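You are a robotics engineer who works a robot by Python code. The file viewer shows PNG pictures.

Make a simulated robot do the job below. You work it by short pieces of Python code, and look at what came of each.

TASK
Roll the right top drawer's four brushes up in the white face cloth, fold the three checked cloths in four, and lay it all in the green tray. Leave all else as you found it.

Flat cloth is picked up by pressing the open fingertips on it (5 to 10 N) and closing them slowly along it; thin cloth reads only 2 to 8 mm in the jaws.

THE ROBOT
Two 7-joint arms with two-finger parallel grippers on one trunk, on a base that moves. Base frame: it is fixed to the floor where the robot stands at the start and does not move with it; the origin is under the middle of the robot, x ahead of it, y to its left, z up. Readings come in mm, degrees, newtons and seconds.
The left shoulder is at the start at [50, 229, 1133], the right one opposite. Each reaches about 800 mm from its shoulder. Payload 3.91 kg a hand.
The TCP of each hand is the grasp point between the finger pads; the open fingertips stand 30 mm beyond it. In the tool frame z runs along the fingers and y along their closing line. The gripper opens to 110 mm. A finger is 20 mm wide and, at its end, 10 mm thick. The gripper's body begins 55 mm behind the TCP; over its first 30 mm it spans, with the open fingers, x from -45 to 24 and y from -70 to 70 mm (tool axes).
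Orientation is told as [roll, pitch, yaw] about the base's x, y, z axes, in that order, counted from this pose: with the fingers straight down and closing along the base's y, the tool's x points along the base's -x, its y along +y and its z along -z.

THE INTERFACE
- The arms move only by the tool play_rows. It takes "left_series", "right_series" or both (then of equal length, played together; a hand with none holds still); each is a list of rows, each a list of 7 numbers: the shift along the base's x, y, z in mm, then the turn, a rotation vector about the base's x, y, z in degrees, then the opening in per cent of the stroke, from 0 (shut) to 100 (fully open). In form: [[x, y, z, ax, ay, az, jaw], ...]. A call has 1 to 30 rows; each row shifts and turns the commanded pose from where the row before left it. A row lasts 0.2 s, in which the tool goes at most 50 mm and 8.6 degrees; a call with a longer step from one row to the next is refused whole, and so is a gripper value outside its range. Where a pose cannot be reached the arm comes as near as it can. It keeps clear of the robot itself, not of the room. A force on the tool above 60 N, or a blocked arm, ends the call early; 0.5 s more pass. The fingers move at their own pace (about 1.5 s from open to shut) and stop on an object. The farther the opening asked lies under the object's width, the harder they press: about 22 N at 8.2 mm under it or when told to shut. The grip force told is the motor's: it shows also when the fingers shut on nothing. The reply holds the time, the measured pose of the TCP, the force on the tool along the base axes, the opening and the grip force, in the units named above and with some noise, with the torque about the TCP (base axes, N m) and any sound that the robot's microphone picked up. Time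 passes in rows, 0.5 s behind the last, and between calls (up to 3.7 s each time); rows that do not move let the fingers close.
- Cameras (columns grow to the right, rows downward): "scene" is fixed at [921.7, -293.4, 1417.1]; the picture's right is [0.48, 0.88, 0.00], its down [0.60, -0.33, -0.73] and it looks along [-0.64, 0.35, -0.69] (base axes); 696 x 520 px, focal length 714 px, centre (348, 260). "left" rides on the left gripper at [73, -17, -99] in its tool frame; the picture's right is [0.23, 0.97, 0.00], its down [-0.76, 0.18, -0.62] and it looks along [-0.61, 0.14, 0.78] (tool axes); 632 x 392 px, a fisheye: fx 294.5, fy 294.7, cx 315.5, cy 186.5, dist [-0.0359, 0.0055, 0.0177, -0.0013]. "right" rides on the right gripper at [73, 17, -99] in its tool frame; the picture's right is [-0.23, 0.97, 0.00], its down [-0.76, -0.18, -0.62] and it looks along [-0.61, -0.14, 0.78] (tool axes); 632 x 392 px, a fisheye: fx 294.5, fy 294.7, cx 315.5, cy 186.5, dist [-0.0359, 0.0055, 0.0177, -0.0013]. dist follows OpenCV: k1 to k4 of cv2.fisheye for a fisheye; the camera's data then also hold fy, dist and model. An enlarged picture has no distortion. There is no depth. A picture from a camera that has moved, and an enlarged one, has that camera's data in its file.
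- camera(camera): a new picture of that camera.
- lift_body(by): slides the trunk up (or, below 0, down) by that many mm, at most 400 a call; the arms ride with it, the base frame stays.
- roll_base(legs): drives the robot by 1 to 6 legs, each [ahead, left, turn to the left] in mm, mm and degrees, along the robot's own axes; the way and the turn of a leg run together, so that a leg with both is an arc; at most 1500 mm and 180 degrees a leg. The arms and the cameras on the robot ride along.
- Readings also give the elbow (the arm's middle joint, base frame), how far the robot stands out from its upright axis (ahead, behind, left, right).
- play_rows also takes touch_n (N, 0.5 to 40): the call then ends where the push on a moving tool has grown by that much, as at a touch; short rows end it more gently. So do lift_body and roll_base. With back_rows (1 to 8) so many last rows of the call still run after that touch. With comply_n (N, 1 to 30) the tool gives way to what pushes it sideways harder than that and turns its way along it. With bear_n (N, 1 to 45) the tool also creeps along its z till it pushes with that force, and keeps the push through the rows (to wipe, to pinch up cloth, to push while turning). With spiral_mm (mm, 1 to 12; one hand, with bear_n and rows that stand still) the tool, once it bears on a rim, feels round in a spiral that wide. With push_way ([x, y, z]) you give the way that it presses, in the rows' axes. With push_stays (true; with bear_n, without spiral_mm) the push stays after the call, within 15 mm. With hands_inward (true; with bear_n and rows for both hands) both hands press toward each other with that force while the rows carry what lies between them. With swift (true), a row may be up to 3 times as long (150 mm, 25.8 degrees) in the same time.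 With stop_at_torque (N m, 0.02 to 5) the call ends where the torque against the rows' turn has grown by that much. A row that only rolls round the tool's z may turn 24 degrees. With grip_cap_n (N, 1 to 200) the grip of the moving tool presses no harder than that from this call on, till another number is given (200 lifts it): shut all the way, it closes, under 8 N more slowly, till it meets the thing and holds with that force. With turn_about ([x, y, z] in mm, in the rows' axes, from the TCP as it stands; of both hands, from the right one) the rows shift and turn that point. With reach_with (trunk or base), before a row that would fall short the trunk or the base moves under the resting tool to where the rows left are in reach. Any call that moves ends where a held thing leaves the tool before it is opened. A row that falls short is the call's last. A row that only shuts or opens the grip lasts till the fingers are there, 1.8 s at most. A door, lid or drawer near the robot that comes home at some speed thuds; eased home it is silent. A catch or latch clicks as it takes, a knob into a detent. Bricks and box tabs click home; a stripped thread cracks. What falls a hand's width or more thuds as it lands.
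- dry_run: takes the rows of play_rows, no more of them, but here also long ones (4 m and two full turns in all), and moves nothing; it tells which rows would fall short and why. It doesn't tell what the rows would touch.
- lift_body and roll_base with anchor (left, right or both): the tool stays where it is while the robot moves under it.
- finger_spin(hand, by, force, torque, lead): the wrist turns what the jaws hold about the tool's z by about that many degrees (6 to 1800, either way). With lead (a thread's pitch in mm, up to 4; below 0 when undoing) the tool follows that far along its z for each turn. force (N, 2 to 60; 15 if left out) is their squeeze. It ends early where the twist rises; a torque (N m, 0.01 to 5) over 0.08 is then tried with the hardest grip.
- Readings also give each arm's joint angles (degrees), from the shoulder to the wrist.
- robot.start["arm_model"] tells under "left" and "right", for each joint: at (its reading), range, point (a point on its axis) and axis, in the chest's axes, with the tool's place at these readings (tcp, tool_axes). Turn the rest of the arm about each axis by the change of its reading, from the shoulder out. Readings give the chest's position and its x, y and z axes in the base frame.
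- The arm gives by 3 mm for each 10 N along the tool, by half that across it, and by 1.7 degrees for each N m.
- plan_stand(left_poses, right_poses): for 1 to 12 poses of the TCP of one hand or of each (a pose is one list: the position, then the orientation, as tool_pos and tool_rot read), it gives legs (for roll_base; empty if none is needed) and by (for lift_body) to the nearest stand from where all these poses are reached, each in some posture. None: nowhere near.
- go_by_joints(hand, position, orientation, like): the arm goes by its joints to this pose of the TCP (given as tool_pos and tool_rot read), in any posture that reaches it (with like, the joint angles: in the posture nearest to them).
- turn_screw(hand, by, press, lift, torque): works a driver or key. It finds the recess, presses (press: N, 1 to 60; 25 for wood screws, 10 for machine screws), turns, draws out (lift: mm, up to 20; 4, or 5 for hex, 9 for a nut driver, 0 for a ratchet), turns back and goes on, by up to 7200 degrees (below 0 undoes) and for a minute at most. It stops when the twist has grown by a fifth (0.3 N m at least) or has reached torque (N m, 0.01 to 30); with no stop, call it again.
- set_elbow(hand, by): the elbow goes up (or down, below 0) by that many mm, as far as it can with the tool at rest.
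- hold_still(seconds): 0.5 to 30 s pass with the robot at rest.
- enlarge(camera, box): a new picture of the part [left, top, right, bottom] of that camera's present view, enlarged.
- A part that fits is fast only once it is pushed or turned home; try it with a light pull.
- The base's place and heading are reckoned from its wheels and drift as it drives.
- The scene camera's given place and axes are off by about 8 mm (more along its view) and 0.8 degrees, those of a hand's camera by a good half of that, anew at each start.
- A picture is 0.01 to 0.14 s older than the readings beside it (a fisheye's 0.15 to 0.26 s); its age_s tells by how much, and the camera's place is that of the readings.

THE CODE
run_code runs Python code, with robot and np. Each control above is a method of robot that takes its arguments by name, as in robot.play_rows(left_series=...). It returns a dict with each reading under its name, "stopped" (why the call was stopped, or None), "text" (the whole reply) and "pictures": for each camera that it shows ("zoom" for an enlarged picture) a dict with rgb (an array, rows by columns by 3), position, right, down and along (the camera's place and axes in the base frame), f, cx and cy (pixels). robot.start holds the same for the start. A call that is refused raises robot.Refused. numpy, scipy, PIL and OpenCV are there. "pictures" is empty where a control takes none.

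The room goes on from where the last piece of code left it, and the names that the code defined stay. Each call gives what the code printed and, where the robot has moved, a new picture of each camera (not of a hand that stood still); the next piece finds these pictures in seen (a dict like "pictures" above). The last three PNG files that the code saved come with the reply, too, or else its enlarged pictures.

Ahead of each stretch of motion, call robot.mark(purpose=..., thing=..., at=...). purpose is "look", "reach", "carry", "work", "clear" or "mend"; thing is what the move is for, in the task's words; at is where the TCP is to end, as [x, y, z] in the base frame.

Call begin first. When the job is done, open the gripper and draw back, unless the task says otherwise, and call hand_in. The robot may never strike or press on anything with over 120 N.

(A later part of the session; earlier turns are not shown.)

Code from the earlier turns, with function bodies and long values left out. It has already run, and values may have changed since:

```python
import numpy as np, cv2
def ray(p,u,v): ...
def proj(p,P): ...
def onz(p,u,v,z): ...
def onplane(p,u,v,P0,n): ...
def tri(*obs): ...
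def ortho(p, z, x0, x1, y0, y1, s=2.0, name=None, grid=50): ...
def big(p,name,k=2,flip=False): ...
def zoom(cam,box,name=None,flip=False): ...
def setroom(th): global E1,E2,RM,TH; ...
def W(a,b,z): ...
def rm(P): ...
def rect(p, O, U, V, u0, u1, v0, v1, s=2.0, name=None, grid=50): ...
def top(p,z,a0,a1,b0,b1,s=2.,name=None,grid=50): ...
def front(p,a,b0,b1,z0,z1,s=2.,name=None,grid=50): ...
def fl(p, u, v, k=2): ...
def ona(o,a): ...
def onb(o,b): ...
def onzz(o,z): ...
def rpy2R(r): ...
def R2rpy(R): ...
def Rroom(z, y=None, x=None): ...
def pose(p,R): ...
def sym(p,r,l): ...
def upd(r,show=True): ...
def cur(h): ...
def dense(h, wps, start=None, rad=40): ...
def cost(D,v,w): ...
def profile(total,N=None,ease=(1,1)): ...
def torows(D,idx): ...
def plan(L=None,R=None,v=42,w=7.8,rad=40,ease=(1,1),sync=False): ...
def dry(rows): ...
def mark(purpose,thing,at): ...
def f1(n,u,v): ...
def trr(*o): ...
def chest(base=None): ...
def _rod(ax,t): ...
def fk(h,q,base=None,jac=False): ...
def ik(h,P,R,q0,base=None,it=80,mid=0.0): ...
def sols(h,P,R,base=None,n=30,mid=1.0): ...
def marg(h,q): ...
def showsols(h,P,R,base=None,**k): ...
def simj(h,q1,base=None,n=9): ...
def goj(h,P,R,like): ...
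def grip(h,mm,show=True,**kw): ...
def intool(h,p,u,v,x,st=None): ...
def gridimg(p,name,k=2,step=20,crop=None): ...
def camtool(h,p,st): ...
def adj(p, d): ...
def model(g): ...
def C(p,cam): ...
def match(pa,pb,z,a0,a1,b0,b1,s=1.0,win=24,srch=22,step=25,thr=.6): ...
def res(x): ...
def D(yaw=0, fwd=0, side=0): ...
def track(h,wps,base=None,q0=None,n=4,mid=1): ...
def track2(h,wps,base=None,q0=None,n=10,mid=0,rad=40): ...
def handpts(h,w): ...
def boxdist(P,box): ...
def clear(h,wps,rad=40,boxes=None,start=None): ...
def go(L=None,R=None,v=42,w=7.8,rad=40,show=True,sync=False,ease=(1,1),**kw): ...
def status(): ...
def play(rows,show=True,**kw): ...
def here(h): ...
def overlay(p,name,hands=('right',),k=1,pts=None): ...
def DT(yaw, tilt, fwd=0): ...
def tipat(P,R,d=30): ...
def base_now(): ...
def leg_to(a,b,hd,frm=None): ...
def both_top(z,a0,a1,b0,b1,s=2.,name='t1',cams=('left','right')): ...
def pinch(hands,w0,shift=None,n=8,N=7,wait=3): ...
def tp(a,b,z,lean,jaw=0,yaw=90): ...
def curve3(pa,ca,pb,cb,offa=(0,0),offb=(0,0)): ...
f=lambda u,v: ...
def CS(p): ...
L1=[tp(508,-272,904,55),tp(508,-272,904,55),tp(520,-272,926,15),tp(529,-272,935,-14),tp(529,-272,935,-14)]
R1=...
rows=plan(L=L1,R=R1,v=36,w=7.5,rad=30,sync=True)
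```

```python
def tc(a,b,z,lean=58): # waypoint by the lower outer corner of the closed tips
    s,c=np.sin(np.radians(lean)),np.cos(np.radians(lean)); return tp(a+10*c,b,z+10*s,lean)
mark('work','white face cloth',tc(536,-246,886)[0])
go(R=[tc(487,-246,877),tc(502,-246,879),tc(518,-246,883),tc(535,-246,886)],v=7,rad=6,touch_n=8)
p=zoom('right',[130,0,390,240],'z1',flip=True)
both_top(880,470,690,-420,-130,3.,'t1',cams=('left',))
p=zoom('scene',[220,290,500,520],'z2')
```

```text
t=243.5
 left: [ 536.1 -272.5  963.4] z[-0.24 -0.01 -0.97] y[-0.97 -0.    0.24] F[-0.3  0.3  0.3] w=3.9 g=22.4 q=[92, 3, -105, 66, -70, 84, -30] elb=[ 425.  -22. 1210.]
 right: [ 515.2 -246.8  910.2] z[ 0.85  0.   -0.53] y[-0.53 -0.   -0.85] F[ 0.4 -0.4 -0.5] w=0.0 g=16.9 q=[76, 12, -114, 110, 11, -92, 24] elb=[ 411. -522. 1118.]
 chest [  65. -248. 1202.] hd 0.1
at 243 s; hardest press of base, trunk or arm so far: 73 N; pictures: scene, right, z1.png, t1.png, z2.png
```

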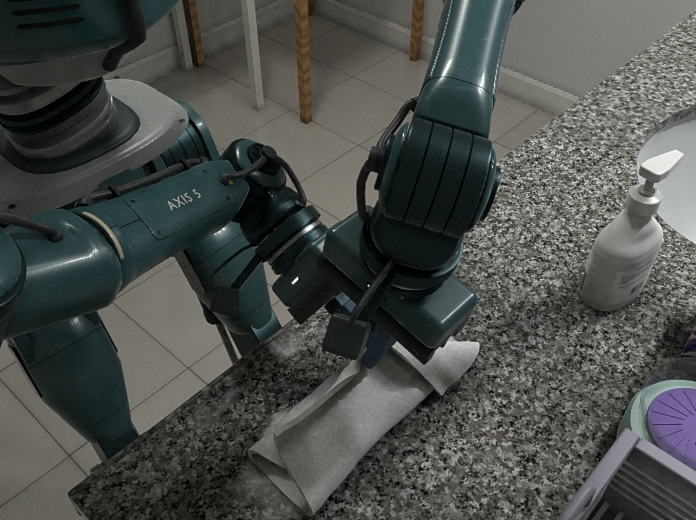

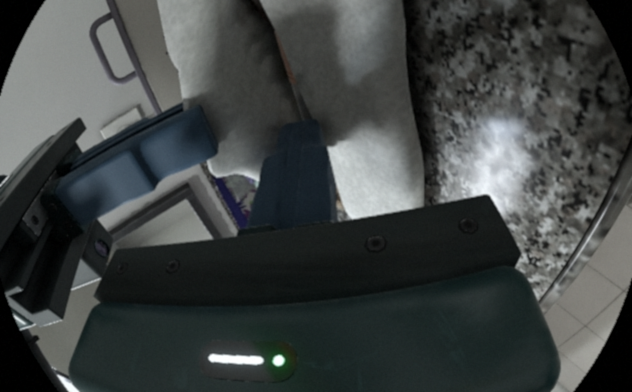

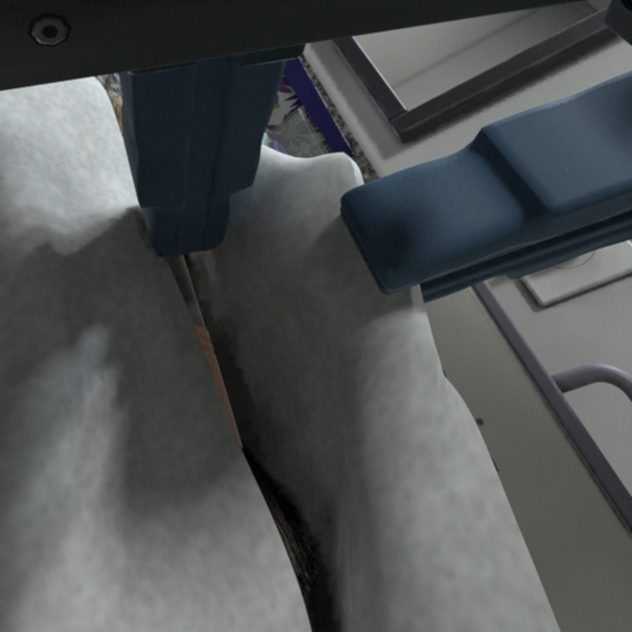

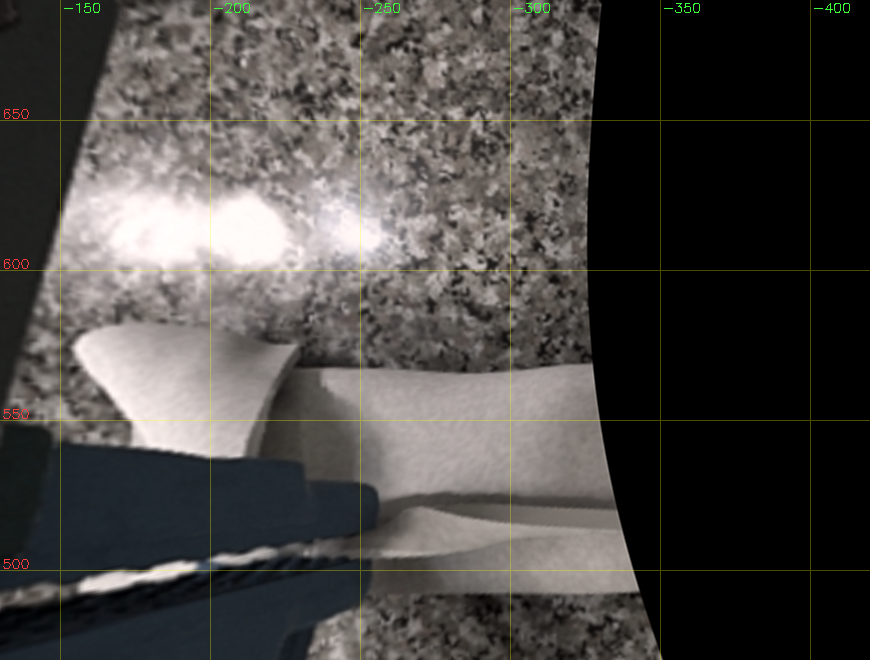

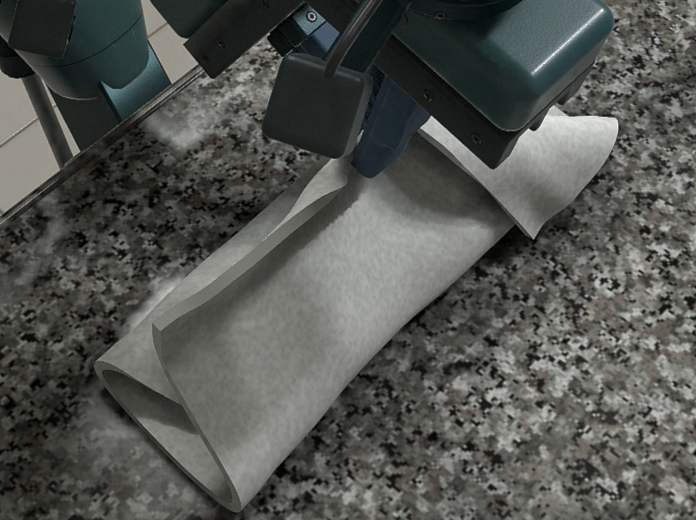

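```python
mark('work','white face cloth',tc(487,-262,864)[0])
go(R=[tc(528,-246,897),tc(485,-250,897),tc(478,-262,875),tc(480,-262,864),tc(487,-262,864)],L=[tp(548,-272,945,-4),tp(562,-272,950,6)],v=16,w=5,rad=8)
p=zoom('right',[130,0,390,240],'z1',flip=True)
both_top(880,470,690,-420,-130,3.,'t1',cams=('left',))
p=zoom('scene',[220,290,500,520],'z2')
```

```text
t=245.6
 left: [ 559.  -271.8  980. ] z[ 0.1  0.  -1. ] y[-1.   0.  -0.1] F[-0.6  0.1  0.2] w=3.9 g=22.3 q=[99, 6, -108, 79, -83, 73, -19] elb=[ 422.   -6. 1243.]
 right: [ 467.1 -261.5  888.5] z[ 0.85 -0.01 -0.53] y[-0.53 -0.   -0.85] F[ 0.6 -0.1 -0.4] w=0.0 g=16.4 q=[72, 12, -118, 116, 7, -99, 29] elb=[ 404. -524. 1097.]
 chest [  65. -248. 1201.] hd 0.1
at 246 s; hardest press of base, trunk or arm so far: 73 N; pictures: scene, right, left, z1.png, t1.png, z2.png
```

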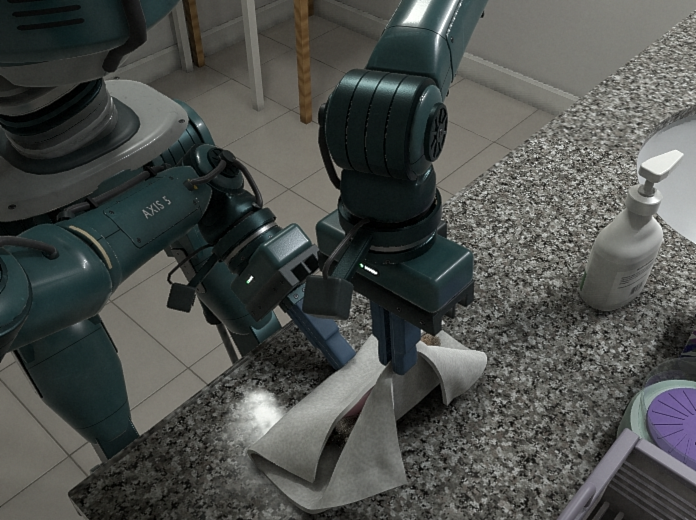

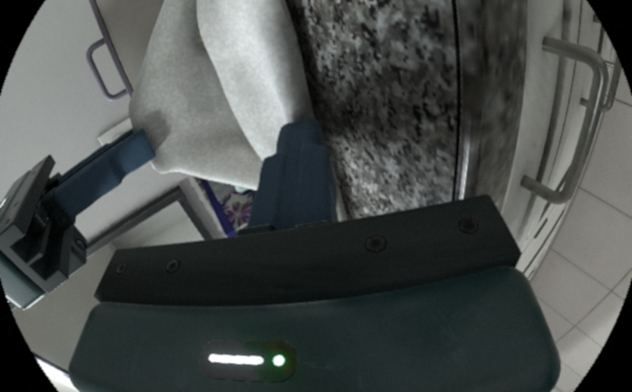

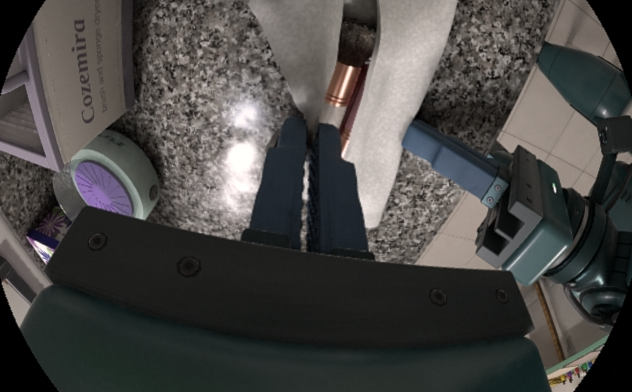

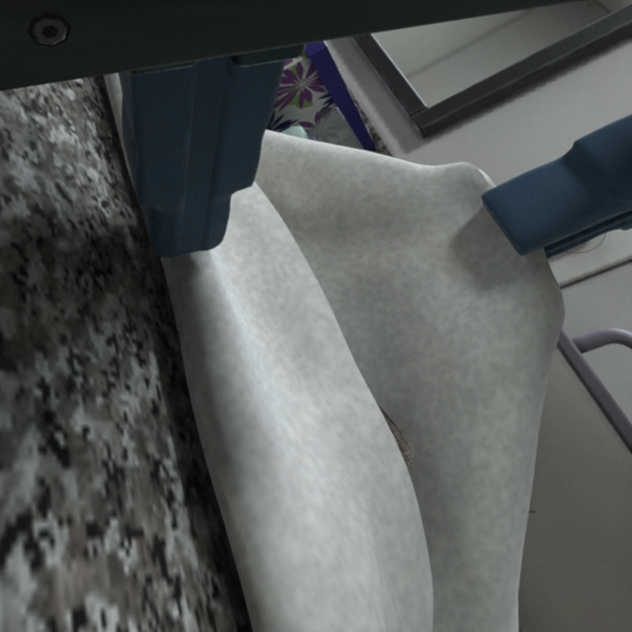

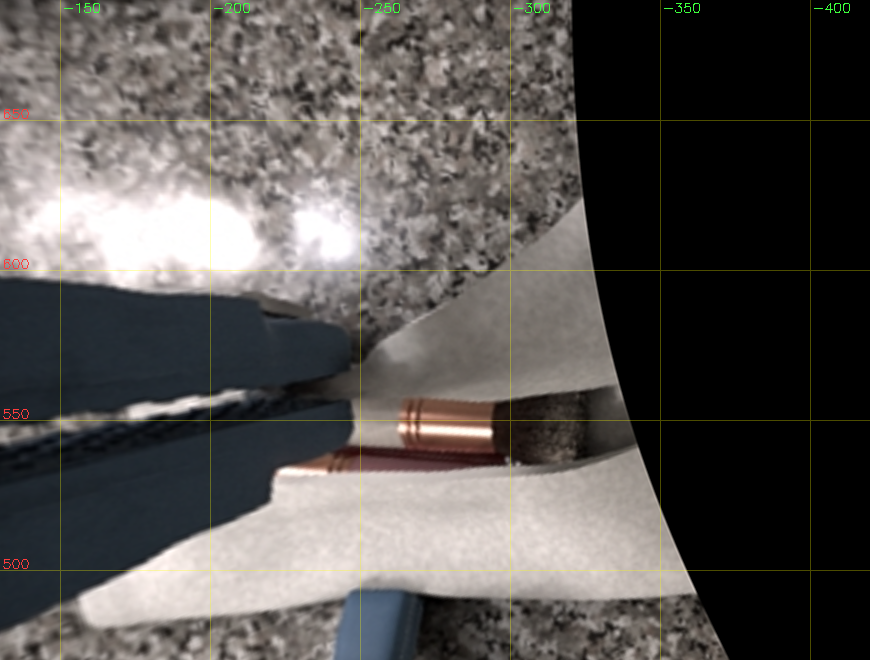

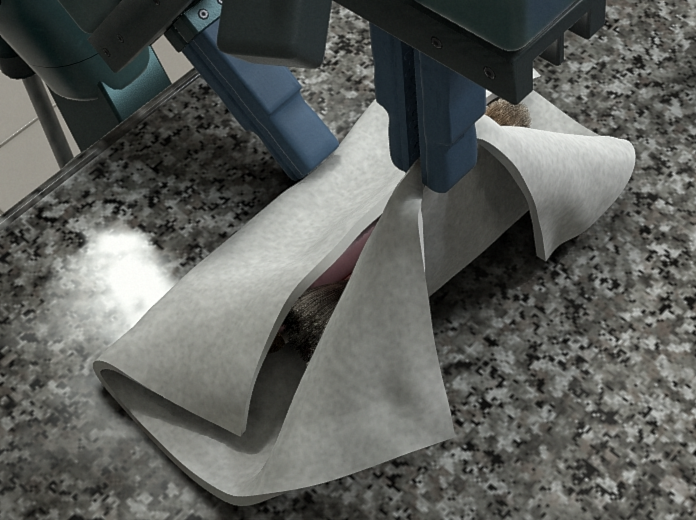

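```python
mark('work','white face cloth',tc(507,-262,873)[0])
go(R=[tc(490,-262,864.5),tc(508,-262,873)],v=5,rad=3)
both_top(885,470,690,-420,-130,3.,'t1',cams=('left',))
p=zoom('scene',[220,290,500,520],'z2')
```

```text
t=248.0
 left: [ 558.8 -271.9  979.9] z[ 0.1  0.  -1. ] y[-1.   0.  -0.1] F[-0.6  0.1  0.2] w=3.9 g=22.2 q=[99, 6, -108, 79, -83, 73, -19] elb=[ 422.   -6. 1243.]
 right: [ 487.3 -262.5  897.8] z[ 0.85 -0.   -0.53] y[-0.53  0.01 -0.85] F[ 0.6 -0.5 -0.4] w=0.0 g=16.3 q=[74, 13, -117, 115, 9, -96, 28] elb=[ 407. -530. 1110.]
 chest [  65. -248. 1202.] hd 0.1
at 248 s; hardest press of base, trunk or arm so far: 73 N; pictures: scene, right, t1.png, z2.png
```

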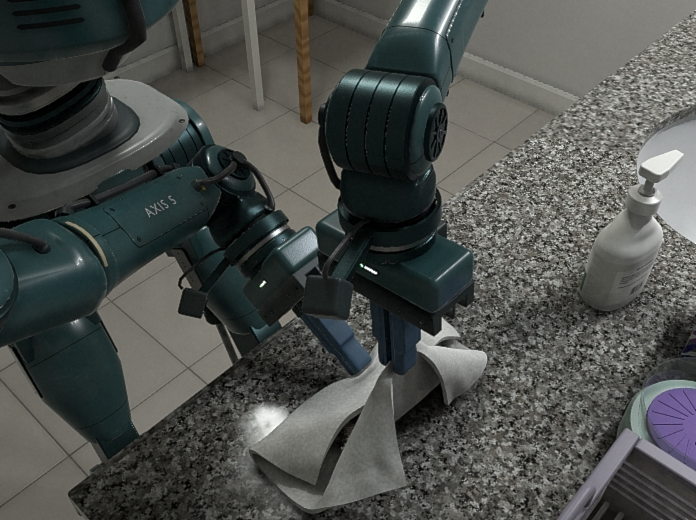

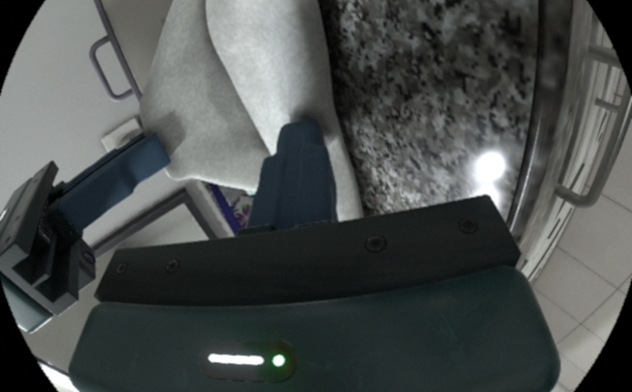

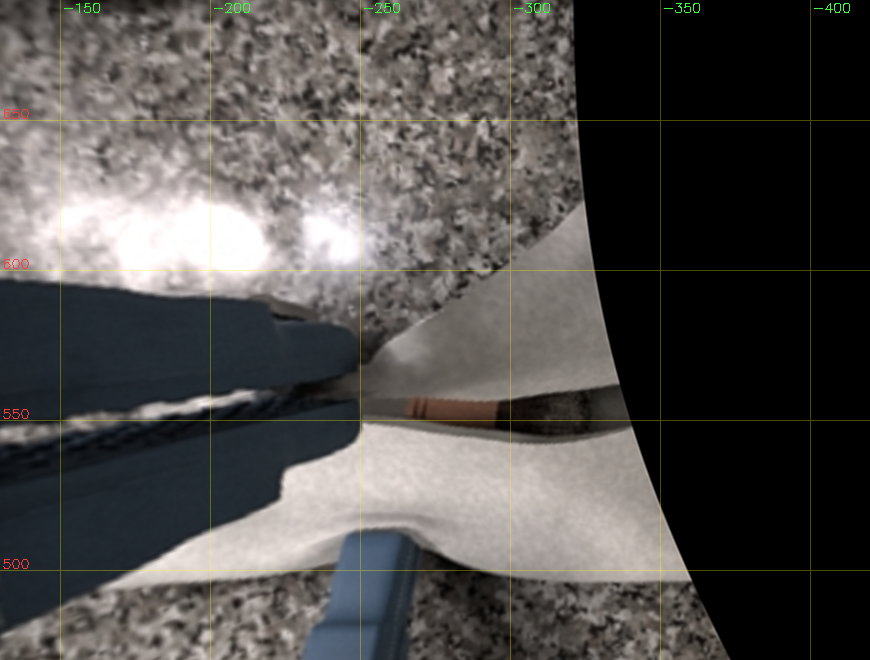

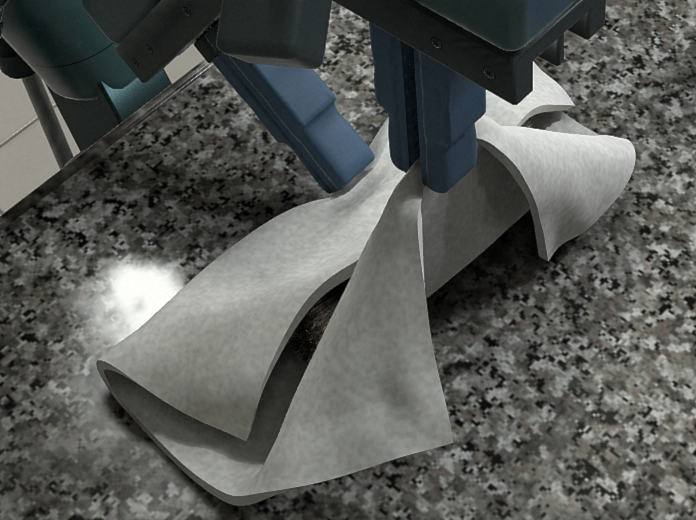

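```python
go(R=[tc(523,-266,882)],L=[tp(552,-272,947,4)],v=5,rad=3)
both_top(885,470,690,-420,-130,3.,'t1',cams=('left',))
p=zoom('scene',[220,290,500,520],'z2')
p=zoom('right',[130,0,390,240],'z1',flip=True)
```

```text
t=249.8
 left: [ 550.  -271.4  977.3] z[ 0.07  0.   -1.  ] y[-1.   -0.   -0.07] F[-0.3  0.1  0. ] w=3.9 g=21.8 q=[98, 6, -108, 80, -82, 74, -18] elb=[ 422.   -4. 1241.]
 right: [ 503.3 -265.9  906.1] z[ 0.85  0.01 -0.53] y[-0.53 -0.   -0.85] F[ 0.3 -0.5 -0.3] w=0.0 g=16.2 q=[76, 15, -116, 114, 10, -93, 26] elb=[ 409. -537. 1120.]
 chest [  65. -248. 1202.] hd 0.1
at 250 s; hardest press of base, trunk or arm so far: 73 N; pictures: scene, right, left, t1.png, z2.png, z1.png
```

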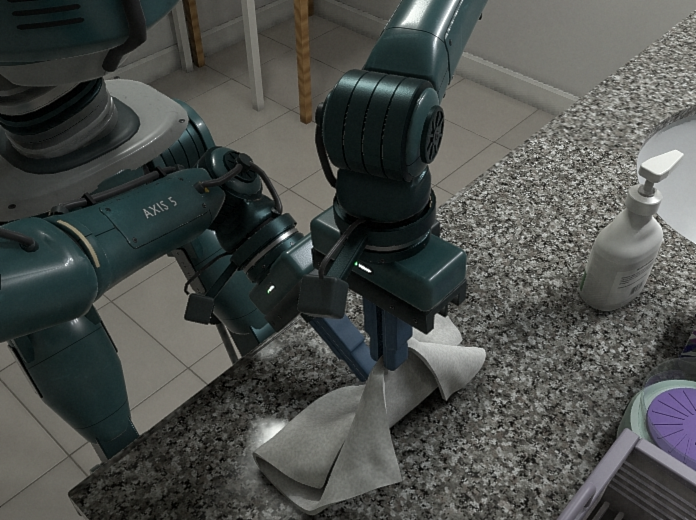

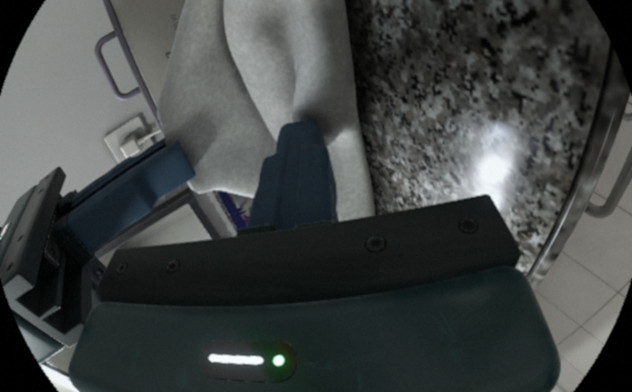

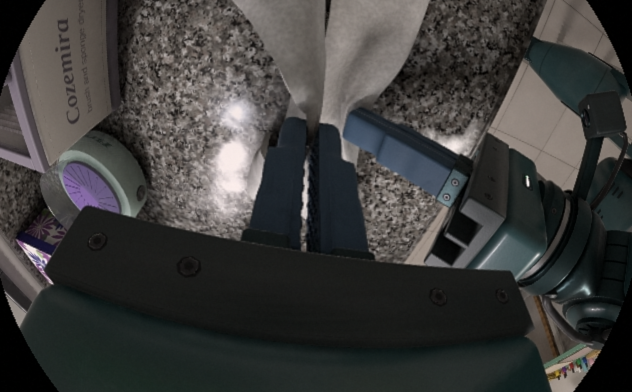

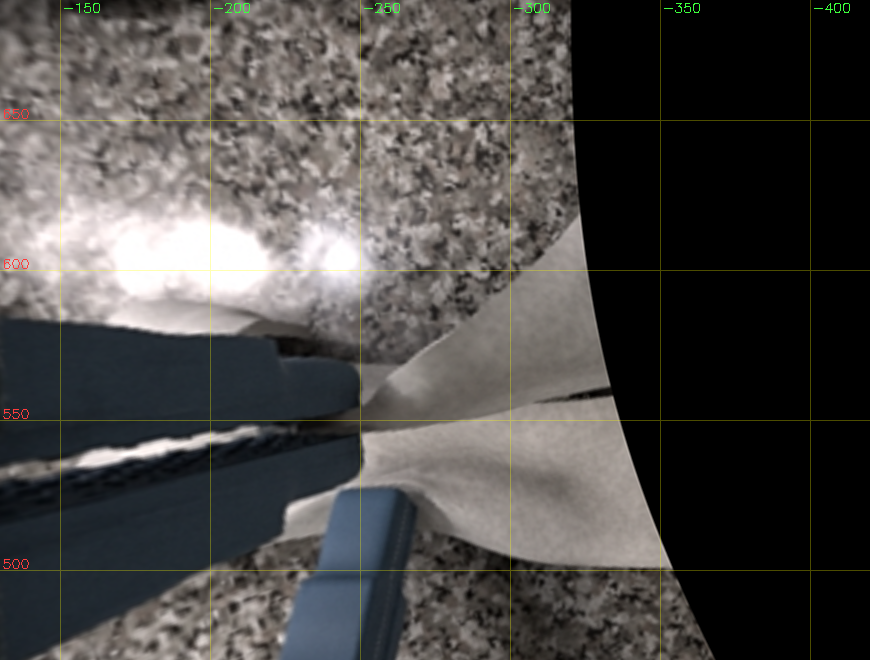

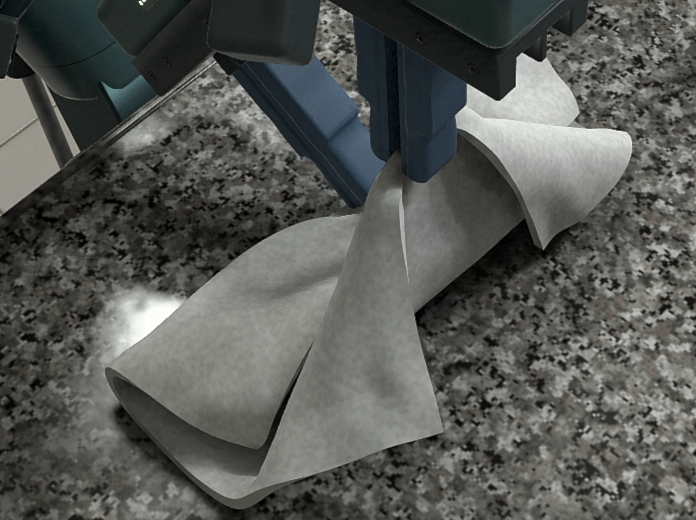

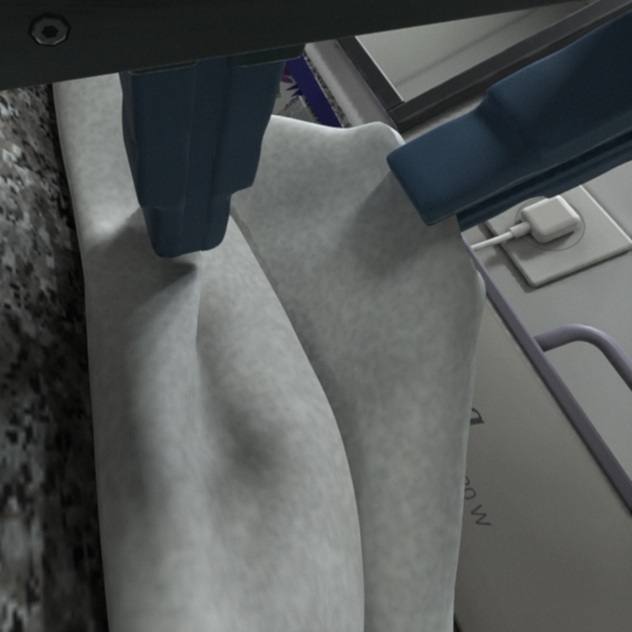

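```python
mark('work','white face cloth',tp(519,-272,936,0)[0])
go(L=[tp(534,-272,944,0),tp(519,-272,936,-2)],v=8,rad=8)
p=zoom('scene',[220,290,500,520],'z2')
p=zoom('right',[130,0,390,240],'z1',flip=True)
```

```text
t=251.4
 left: [ 520.3 -272.5  965.7] z[-0.03 -0.01 -1.  ] y[-1.   -0.    0.03] F[-0.1  0.3  0.3] w=3.9 g=22.6 q=[97, 7, -107, 82, -79, 75, -17] elb=[ 424.    1. 1232.]
 right: [ 503.1 -266.   905.9] z[ 0.85  0.01 -0.53] y[-0.53 -0.   -0.85] F[ 0.3 -0.4 -0.5] w=0.0 g=16.0 q=[76, 15, -116, 114, 10, -93, 26] elb=[ 409. -537. 1120.]
 chest [  65. -248. 1202.] hd 0.1
at 252 s; hardest press of base, trunk or arm so far: 73 N; pictures: scene, left, z2.png, z1.png
```

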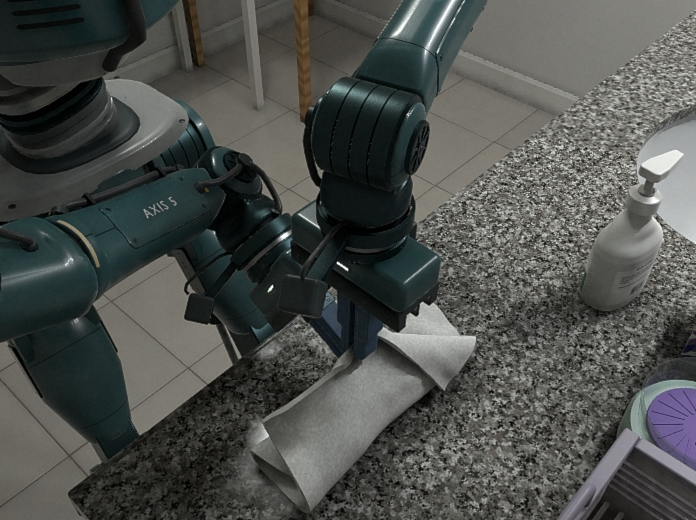

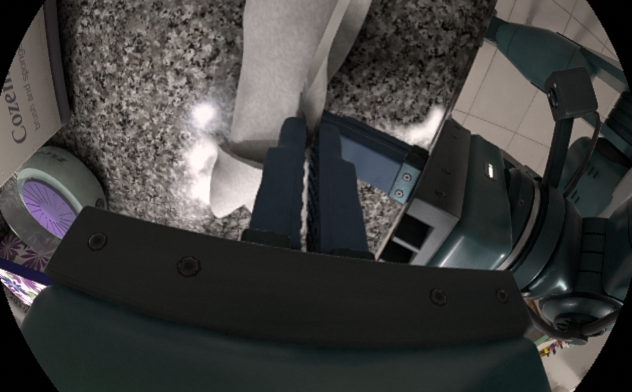

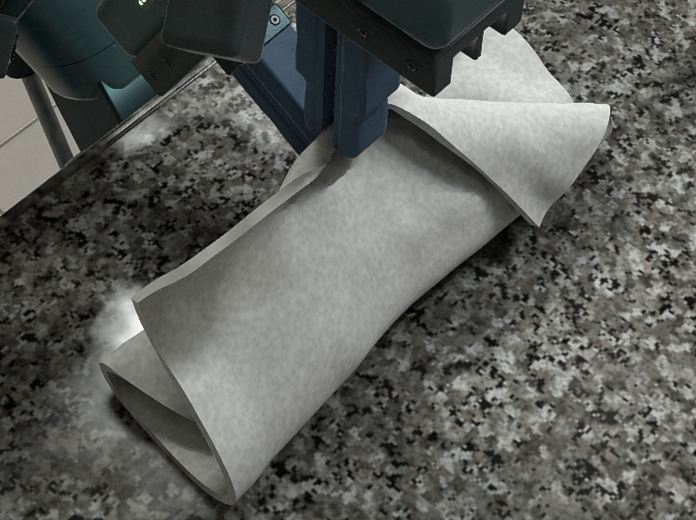

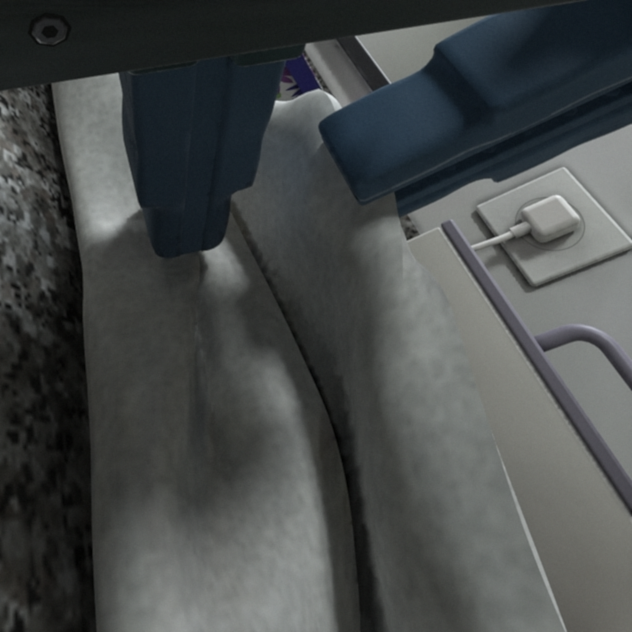

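```python
mark('work','white face cloth',tp(501,-272,910,0)[0])
go(R=[tc(508,-266,888),tc(490,-266,884),tc(488,-266,867),tc(493,-266,864)],L=[tp(518,-272,935,-2),tp(512,-272,926,0),tp(504,-272,914,0),tp(501,-272,910,0)],v=12,rad=6,sync=True)
p=zoom('scene',[220,290,500,520],'z2')
p=zoom('right',[130,0,390,240],'z1',flip=True)
both_top(878,440,660,-420,-130,3.,'t1',cams=('left',))
```

```text
t=253.6
 left: [ 500.7 -272.3  940. ] z[-0.01  0.   -1.  ] y[-1.   -0.    0.01] F[-0.   0.2  0.4] w=3.9 g=22.1 q=[96, 7, -110, 88, -82, 71, -12] elb=[ 424.    1. 1227.]
 right: [ 473.4 -265.7  888.1] z[ 0.85 -0.   -0.53] y[-0.53 -0.   -0.85] F[ 0.6 -0.6 -0.5] w=0.0 g=16.4 q=[73, 13, -119, 116, 7, -98, 30] elb=[ 405. -527. 1102.]
 chest [  65. -248. 1201.] hd 0.1
at 254 s; hardest press of base, trunk or arm so far: 73 N; pictures: scene, right, left, z2.png, z1.png, t1.png
```

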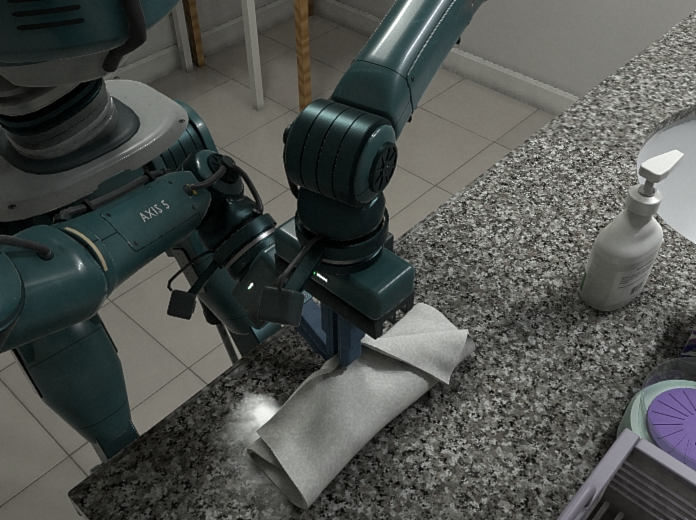

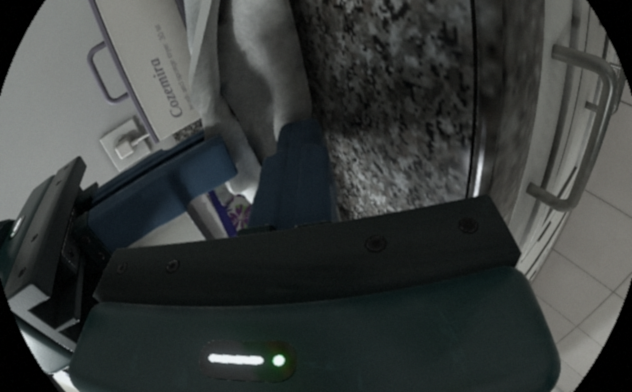

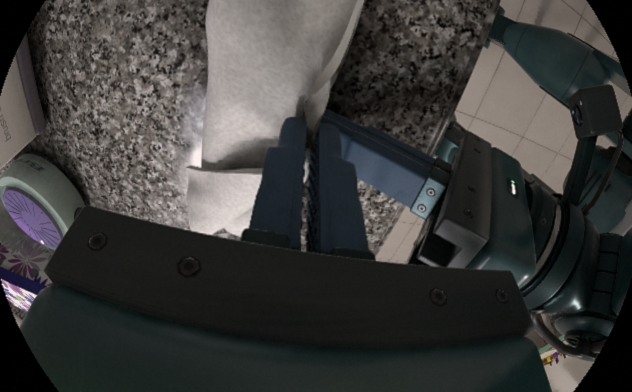

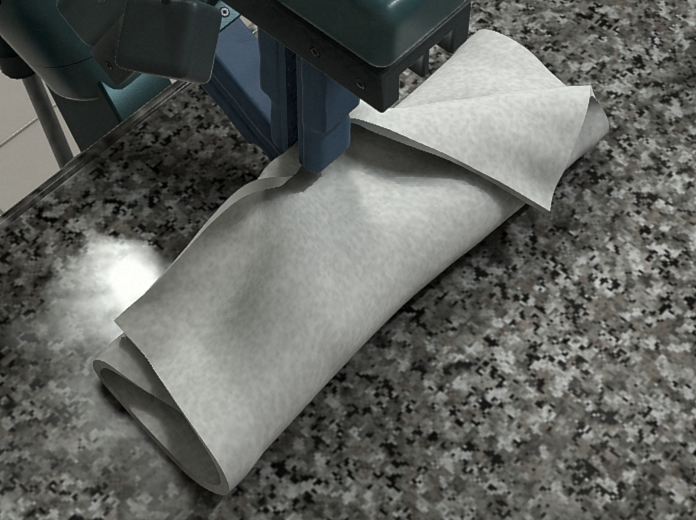

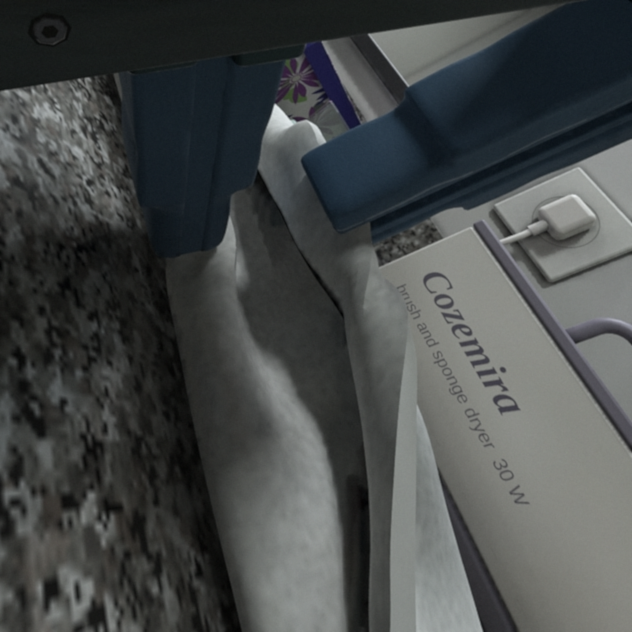

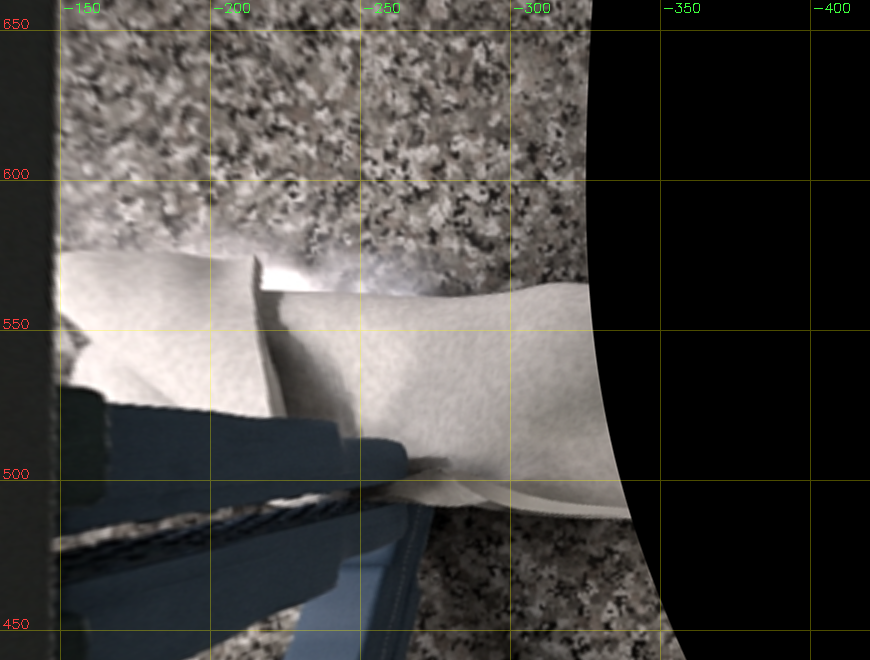

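```python
mark('work','white face cloth',tp(572,-268,900,-10)[0])
R1=[tc(472,-280,870),tp(470,-400,915,56),((480,-470,975),D(90,35),0),((555,-440,990),D(90,5),0),((572,-340,965),D(90,-5),0),tp(572,-268,903,-10)]
L1=[tp(501,-272,908,0),tp(500,-272,905,0),tp(499,-272,902,8),tp(497,-272,898,42),tp(496,-272,896,55),tp(496,-272,896,55)]
go(L=L1,R=R1,v=36,w=7.5,rad=25,sync=True)
p=zoom('scene',[220,290,500,520],'z2')
both_top(893,440,660,-420,-130,3.,'t1',cams=('right',))
```

```text
t=258.6
 left: [ 471.6 -271.7  913.6] z[ 0.82 -0.   -0.57] y[-0.57 -0.   -0.82] F[-0.5  0.5  0.7] w=3.7 g=22.1 q=[97, -8, -132, 113, -146, 87, 51] elb=[ 420.  -74. 1224.]
 right: [ 577.9 -268.6  933.5] z[-0.17 -0.   -0.99] y[-0.99  0.    0.17] F[ 0.  -0.2  0.3] w=0.0 g=16.1 q=[91, 6, -109, 62, 108, -80, -37] elb=[ 426. -492. 1200.]
 chest [  65. -248. 1201.] hd 0.1
at 259 s; hardest press of base, trunk or arm so far: 73 N; pictures: scene, right, left, z2.png, t1.png
```

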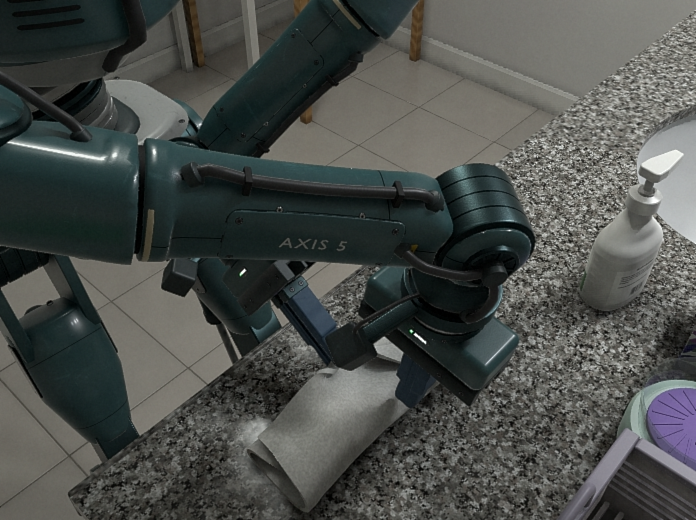

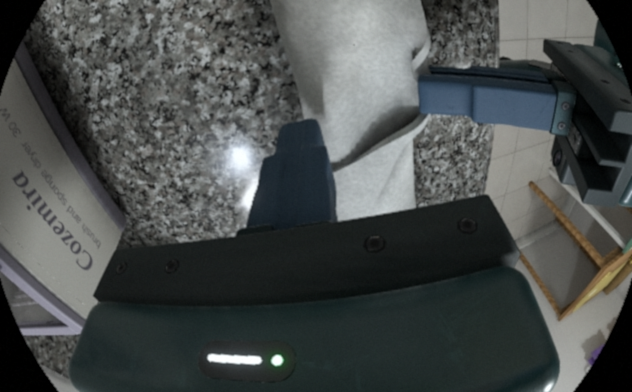

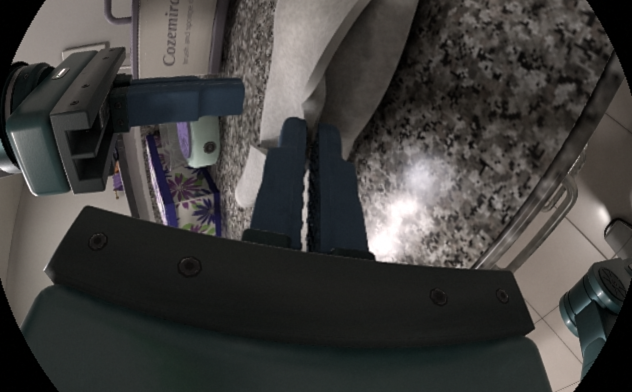

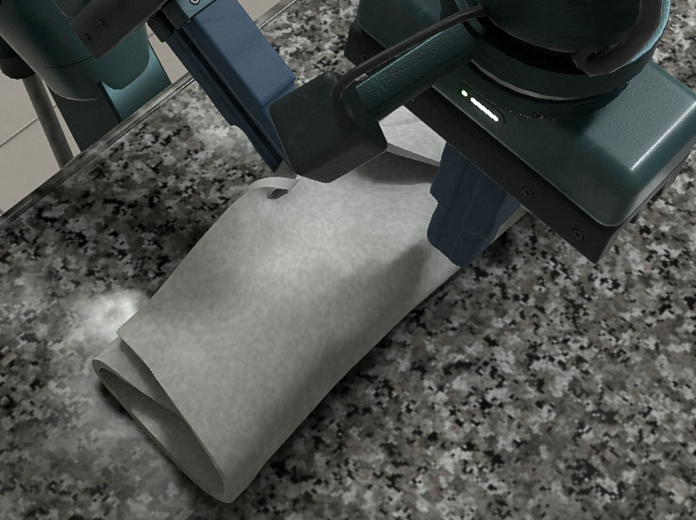

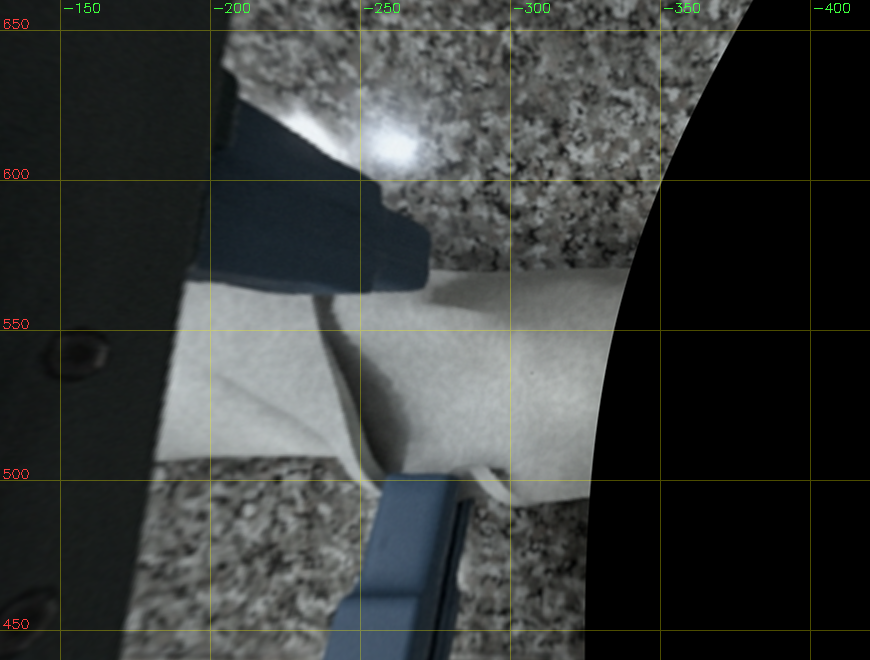

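```python
mark('work','white face cloth',tp(530,-195,901,-10)[0])
go(R=[tp(570,-252,892,-10),tp(551,-226,899,-10),tp(532,-198,901,-10)],v=10,w=7,rad=8)
p=zoom('scene',[220,290,500,520],'z2')
```

```text
t=261.2
 left: [ 471.4 -271.7  913.4] z[ 0.82 -0.   -0.57] y[-0.57 -0.   -0.82] F[-0.5  0.6  0.6] w=3.7 g=22.4 q=[96, -8, -132, 113, -146, 87, 51] elb=[ 420.  -75. 1224.]
 right: [ 536.6 -198.1  929.7] z[-0.18  0.   -0.98] y[-0.98 -0.    0.18] F[ 0.2 -0.2  0.1] w=0.0 g=15.8 q=[90, -2, -108, 64, 108, -78, -28] elb=[ 425. -449. 1198.]
 chest [  65. -248. 1203.] hd 0.1
at 261 s; hardest press of base, trunk or arm so far: 73 N; pictures: scene, right, z2.png
```

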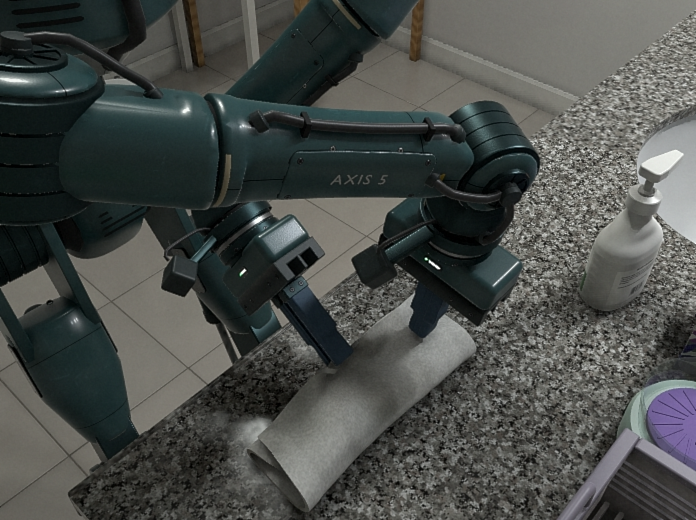

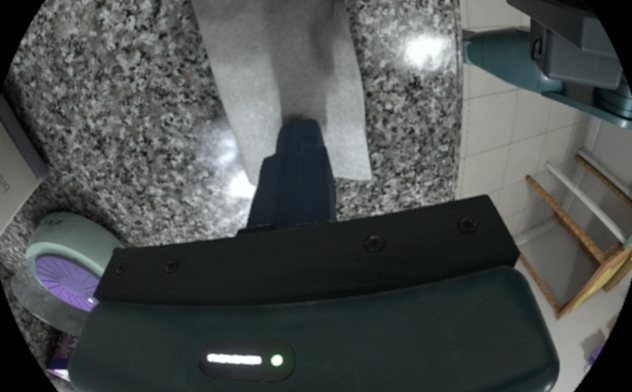

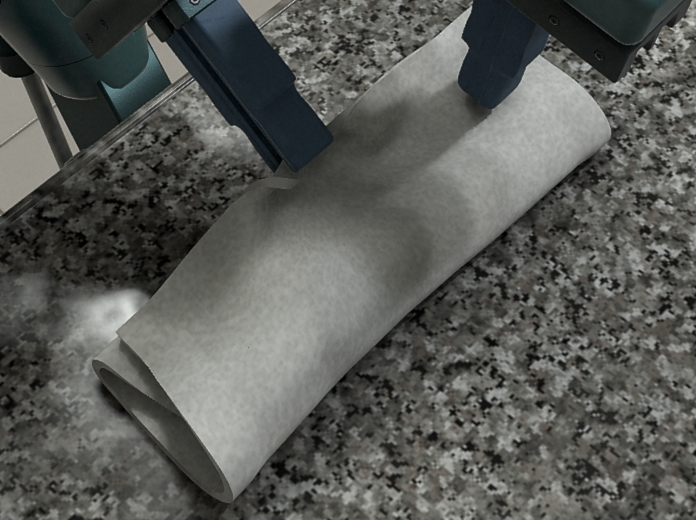

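```python
mark('look','white face cloth',(520,-480,905))
wps=[tp(550,-215,930,-10),((565,-330,975),D(90,-3,5),20),((540,-450,960),D(90,0,30),60),((520,-480,905),D(90,0,48),70)]
rows=plan(R=wps,v=36,w=7.5,rad=30); d=dry(rows)
Q,E=track2('right',wps); print(np.round(Q[::5]).astype(int),np.round(E[::5],1))
```

```text
12 rows: every row is in reach
[[  90   -2 -108   64  108  -78  -28]
 [  92   -1 -108   63  109  -80  -30]
 [  93    2 -107   64  109  -81  -31]
 [  96   13 -107   75  107  -77  -31]
 [  97   24 -108   85  104  -73  -33]
 [  94   41 -106   94  106  -65  -42]
 [  88   55 -102   96  113  -58  -58]
 [  80   60  -99   94  122  -55  -72]
 [  71   62  -95   89  134  -54  -88]] [0. 0. 0. 0. 0. 0. 0. 0. 0.]
at 261 s; hardest press of base, trunk or arm so far: 73 N; pictures: scene
```

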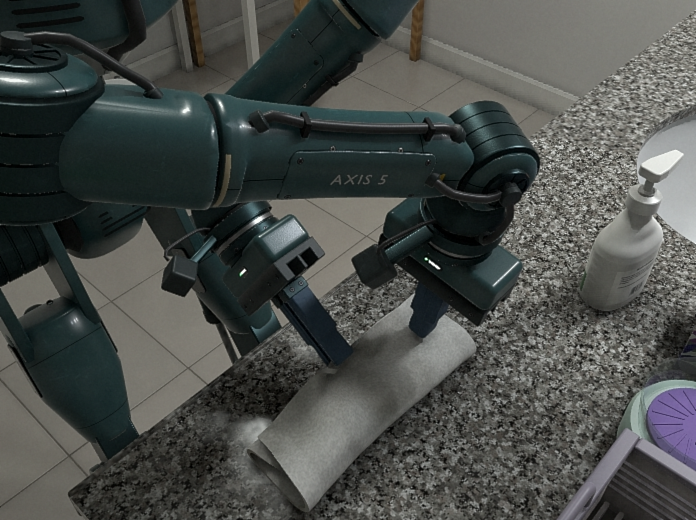

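```python
wps[-1]=((538,-475,902),D(90,0,48),76)
go(R=wps,v=36,w=7.5,rad=30)
p=zoom('right',[230,90,390,210],'z1',flip=True)
```

```text
t=264.8
 left: [ 471.4 -271.7  913.4] z[ 0.82 -0.   -0.57] y[-0.57 -0.   -0.82] F[-0.5  0.4  0.6] w=3.7 g=21.9 q=[98, -8, -132, 113, -145, 87, 52] elb=[ 419.  -78. 1228.]
 right: [ 536.8 -474.3  901.9] z[-0.    0.74 -0.67] y[-1. -0. -0.] F[-0.  -0.1 -0.4] w=76.2 g=0.0 q=[71, 59, -94, 85, 134, -55, -88] elb=[ 283. -731. 1141.]
 chest [  65. -248. 1201.] hd 0.1
at 265 s; hardest press of base, trunk or arm so far: 73 N; pictures: scene, right, z1.png
```

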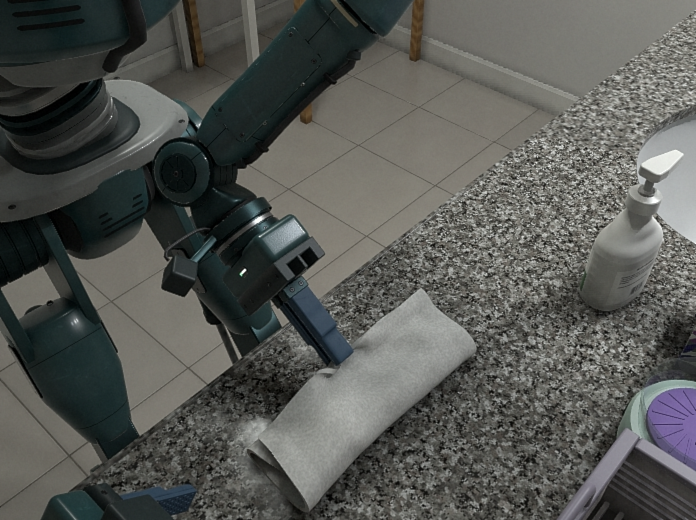

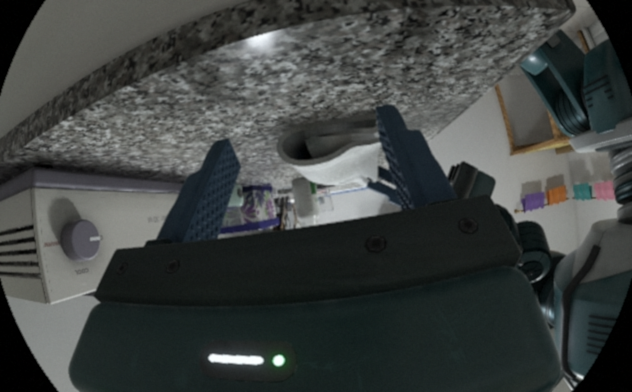

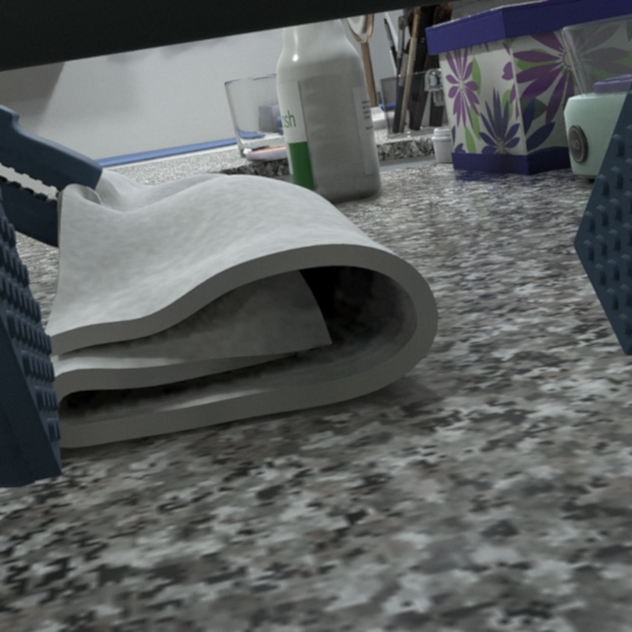

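```python
mark('reach','white face cloth',tc(494,-280,864)[0])
R1=[((515,-475,950),D(90,15,25),20),((475,-460,960),D(90,40,5),0),tp(470,-390,910,56),tc(478,-290,868),tc(492,-280,864)]
L1=[tp(497,-272,898,36),tp(499,-272,902,10),tp(501,-272,905,0),tp(502,-272,906,0),tp(502,-272,906,0)]
go(L=L1,R=R1,v=34,w=7.5,rad=22,sync=True)
p=zoom('scene',[220,290,500,520],'z2')
p=zoom('right',[130,0,390,240],'z1',flip=True)
```

```text
t=268.5
 left: [ 502.  -272.   935.9] z[ 0. -0. -1.] y[-1.  0. -0.] F[-0.4  0.1  0.1] w=3.7 g=22.2 q=[97, 7, -112, 88, -82, 69, -12] elb=[ 424.   -0. 1231.]
 right: [ 472.5 -279.7  888.5] z[ 0.85  0.   -0.53] y[-0.53  0.   -0.85] F[ 0.5 -0.6 -0.4] w=0.0 g=17.3 q=[65, 20, -111, 118, -1, -97, 20] elb=[ 382. -563. 1067.]
 chest [  65. -248. 1202.] hd 0.1
at 269 s; hardest press of base, trunk or arm so far: 73 N; pictures: scene, right, left, z2.png, z1.png
```

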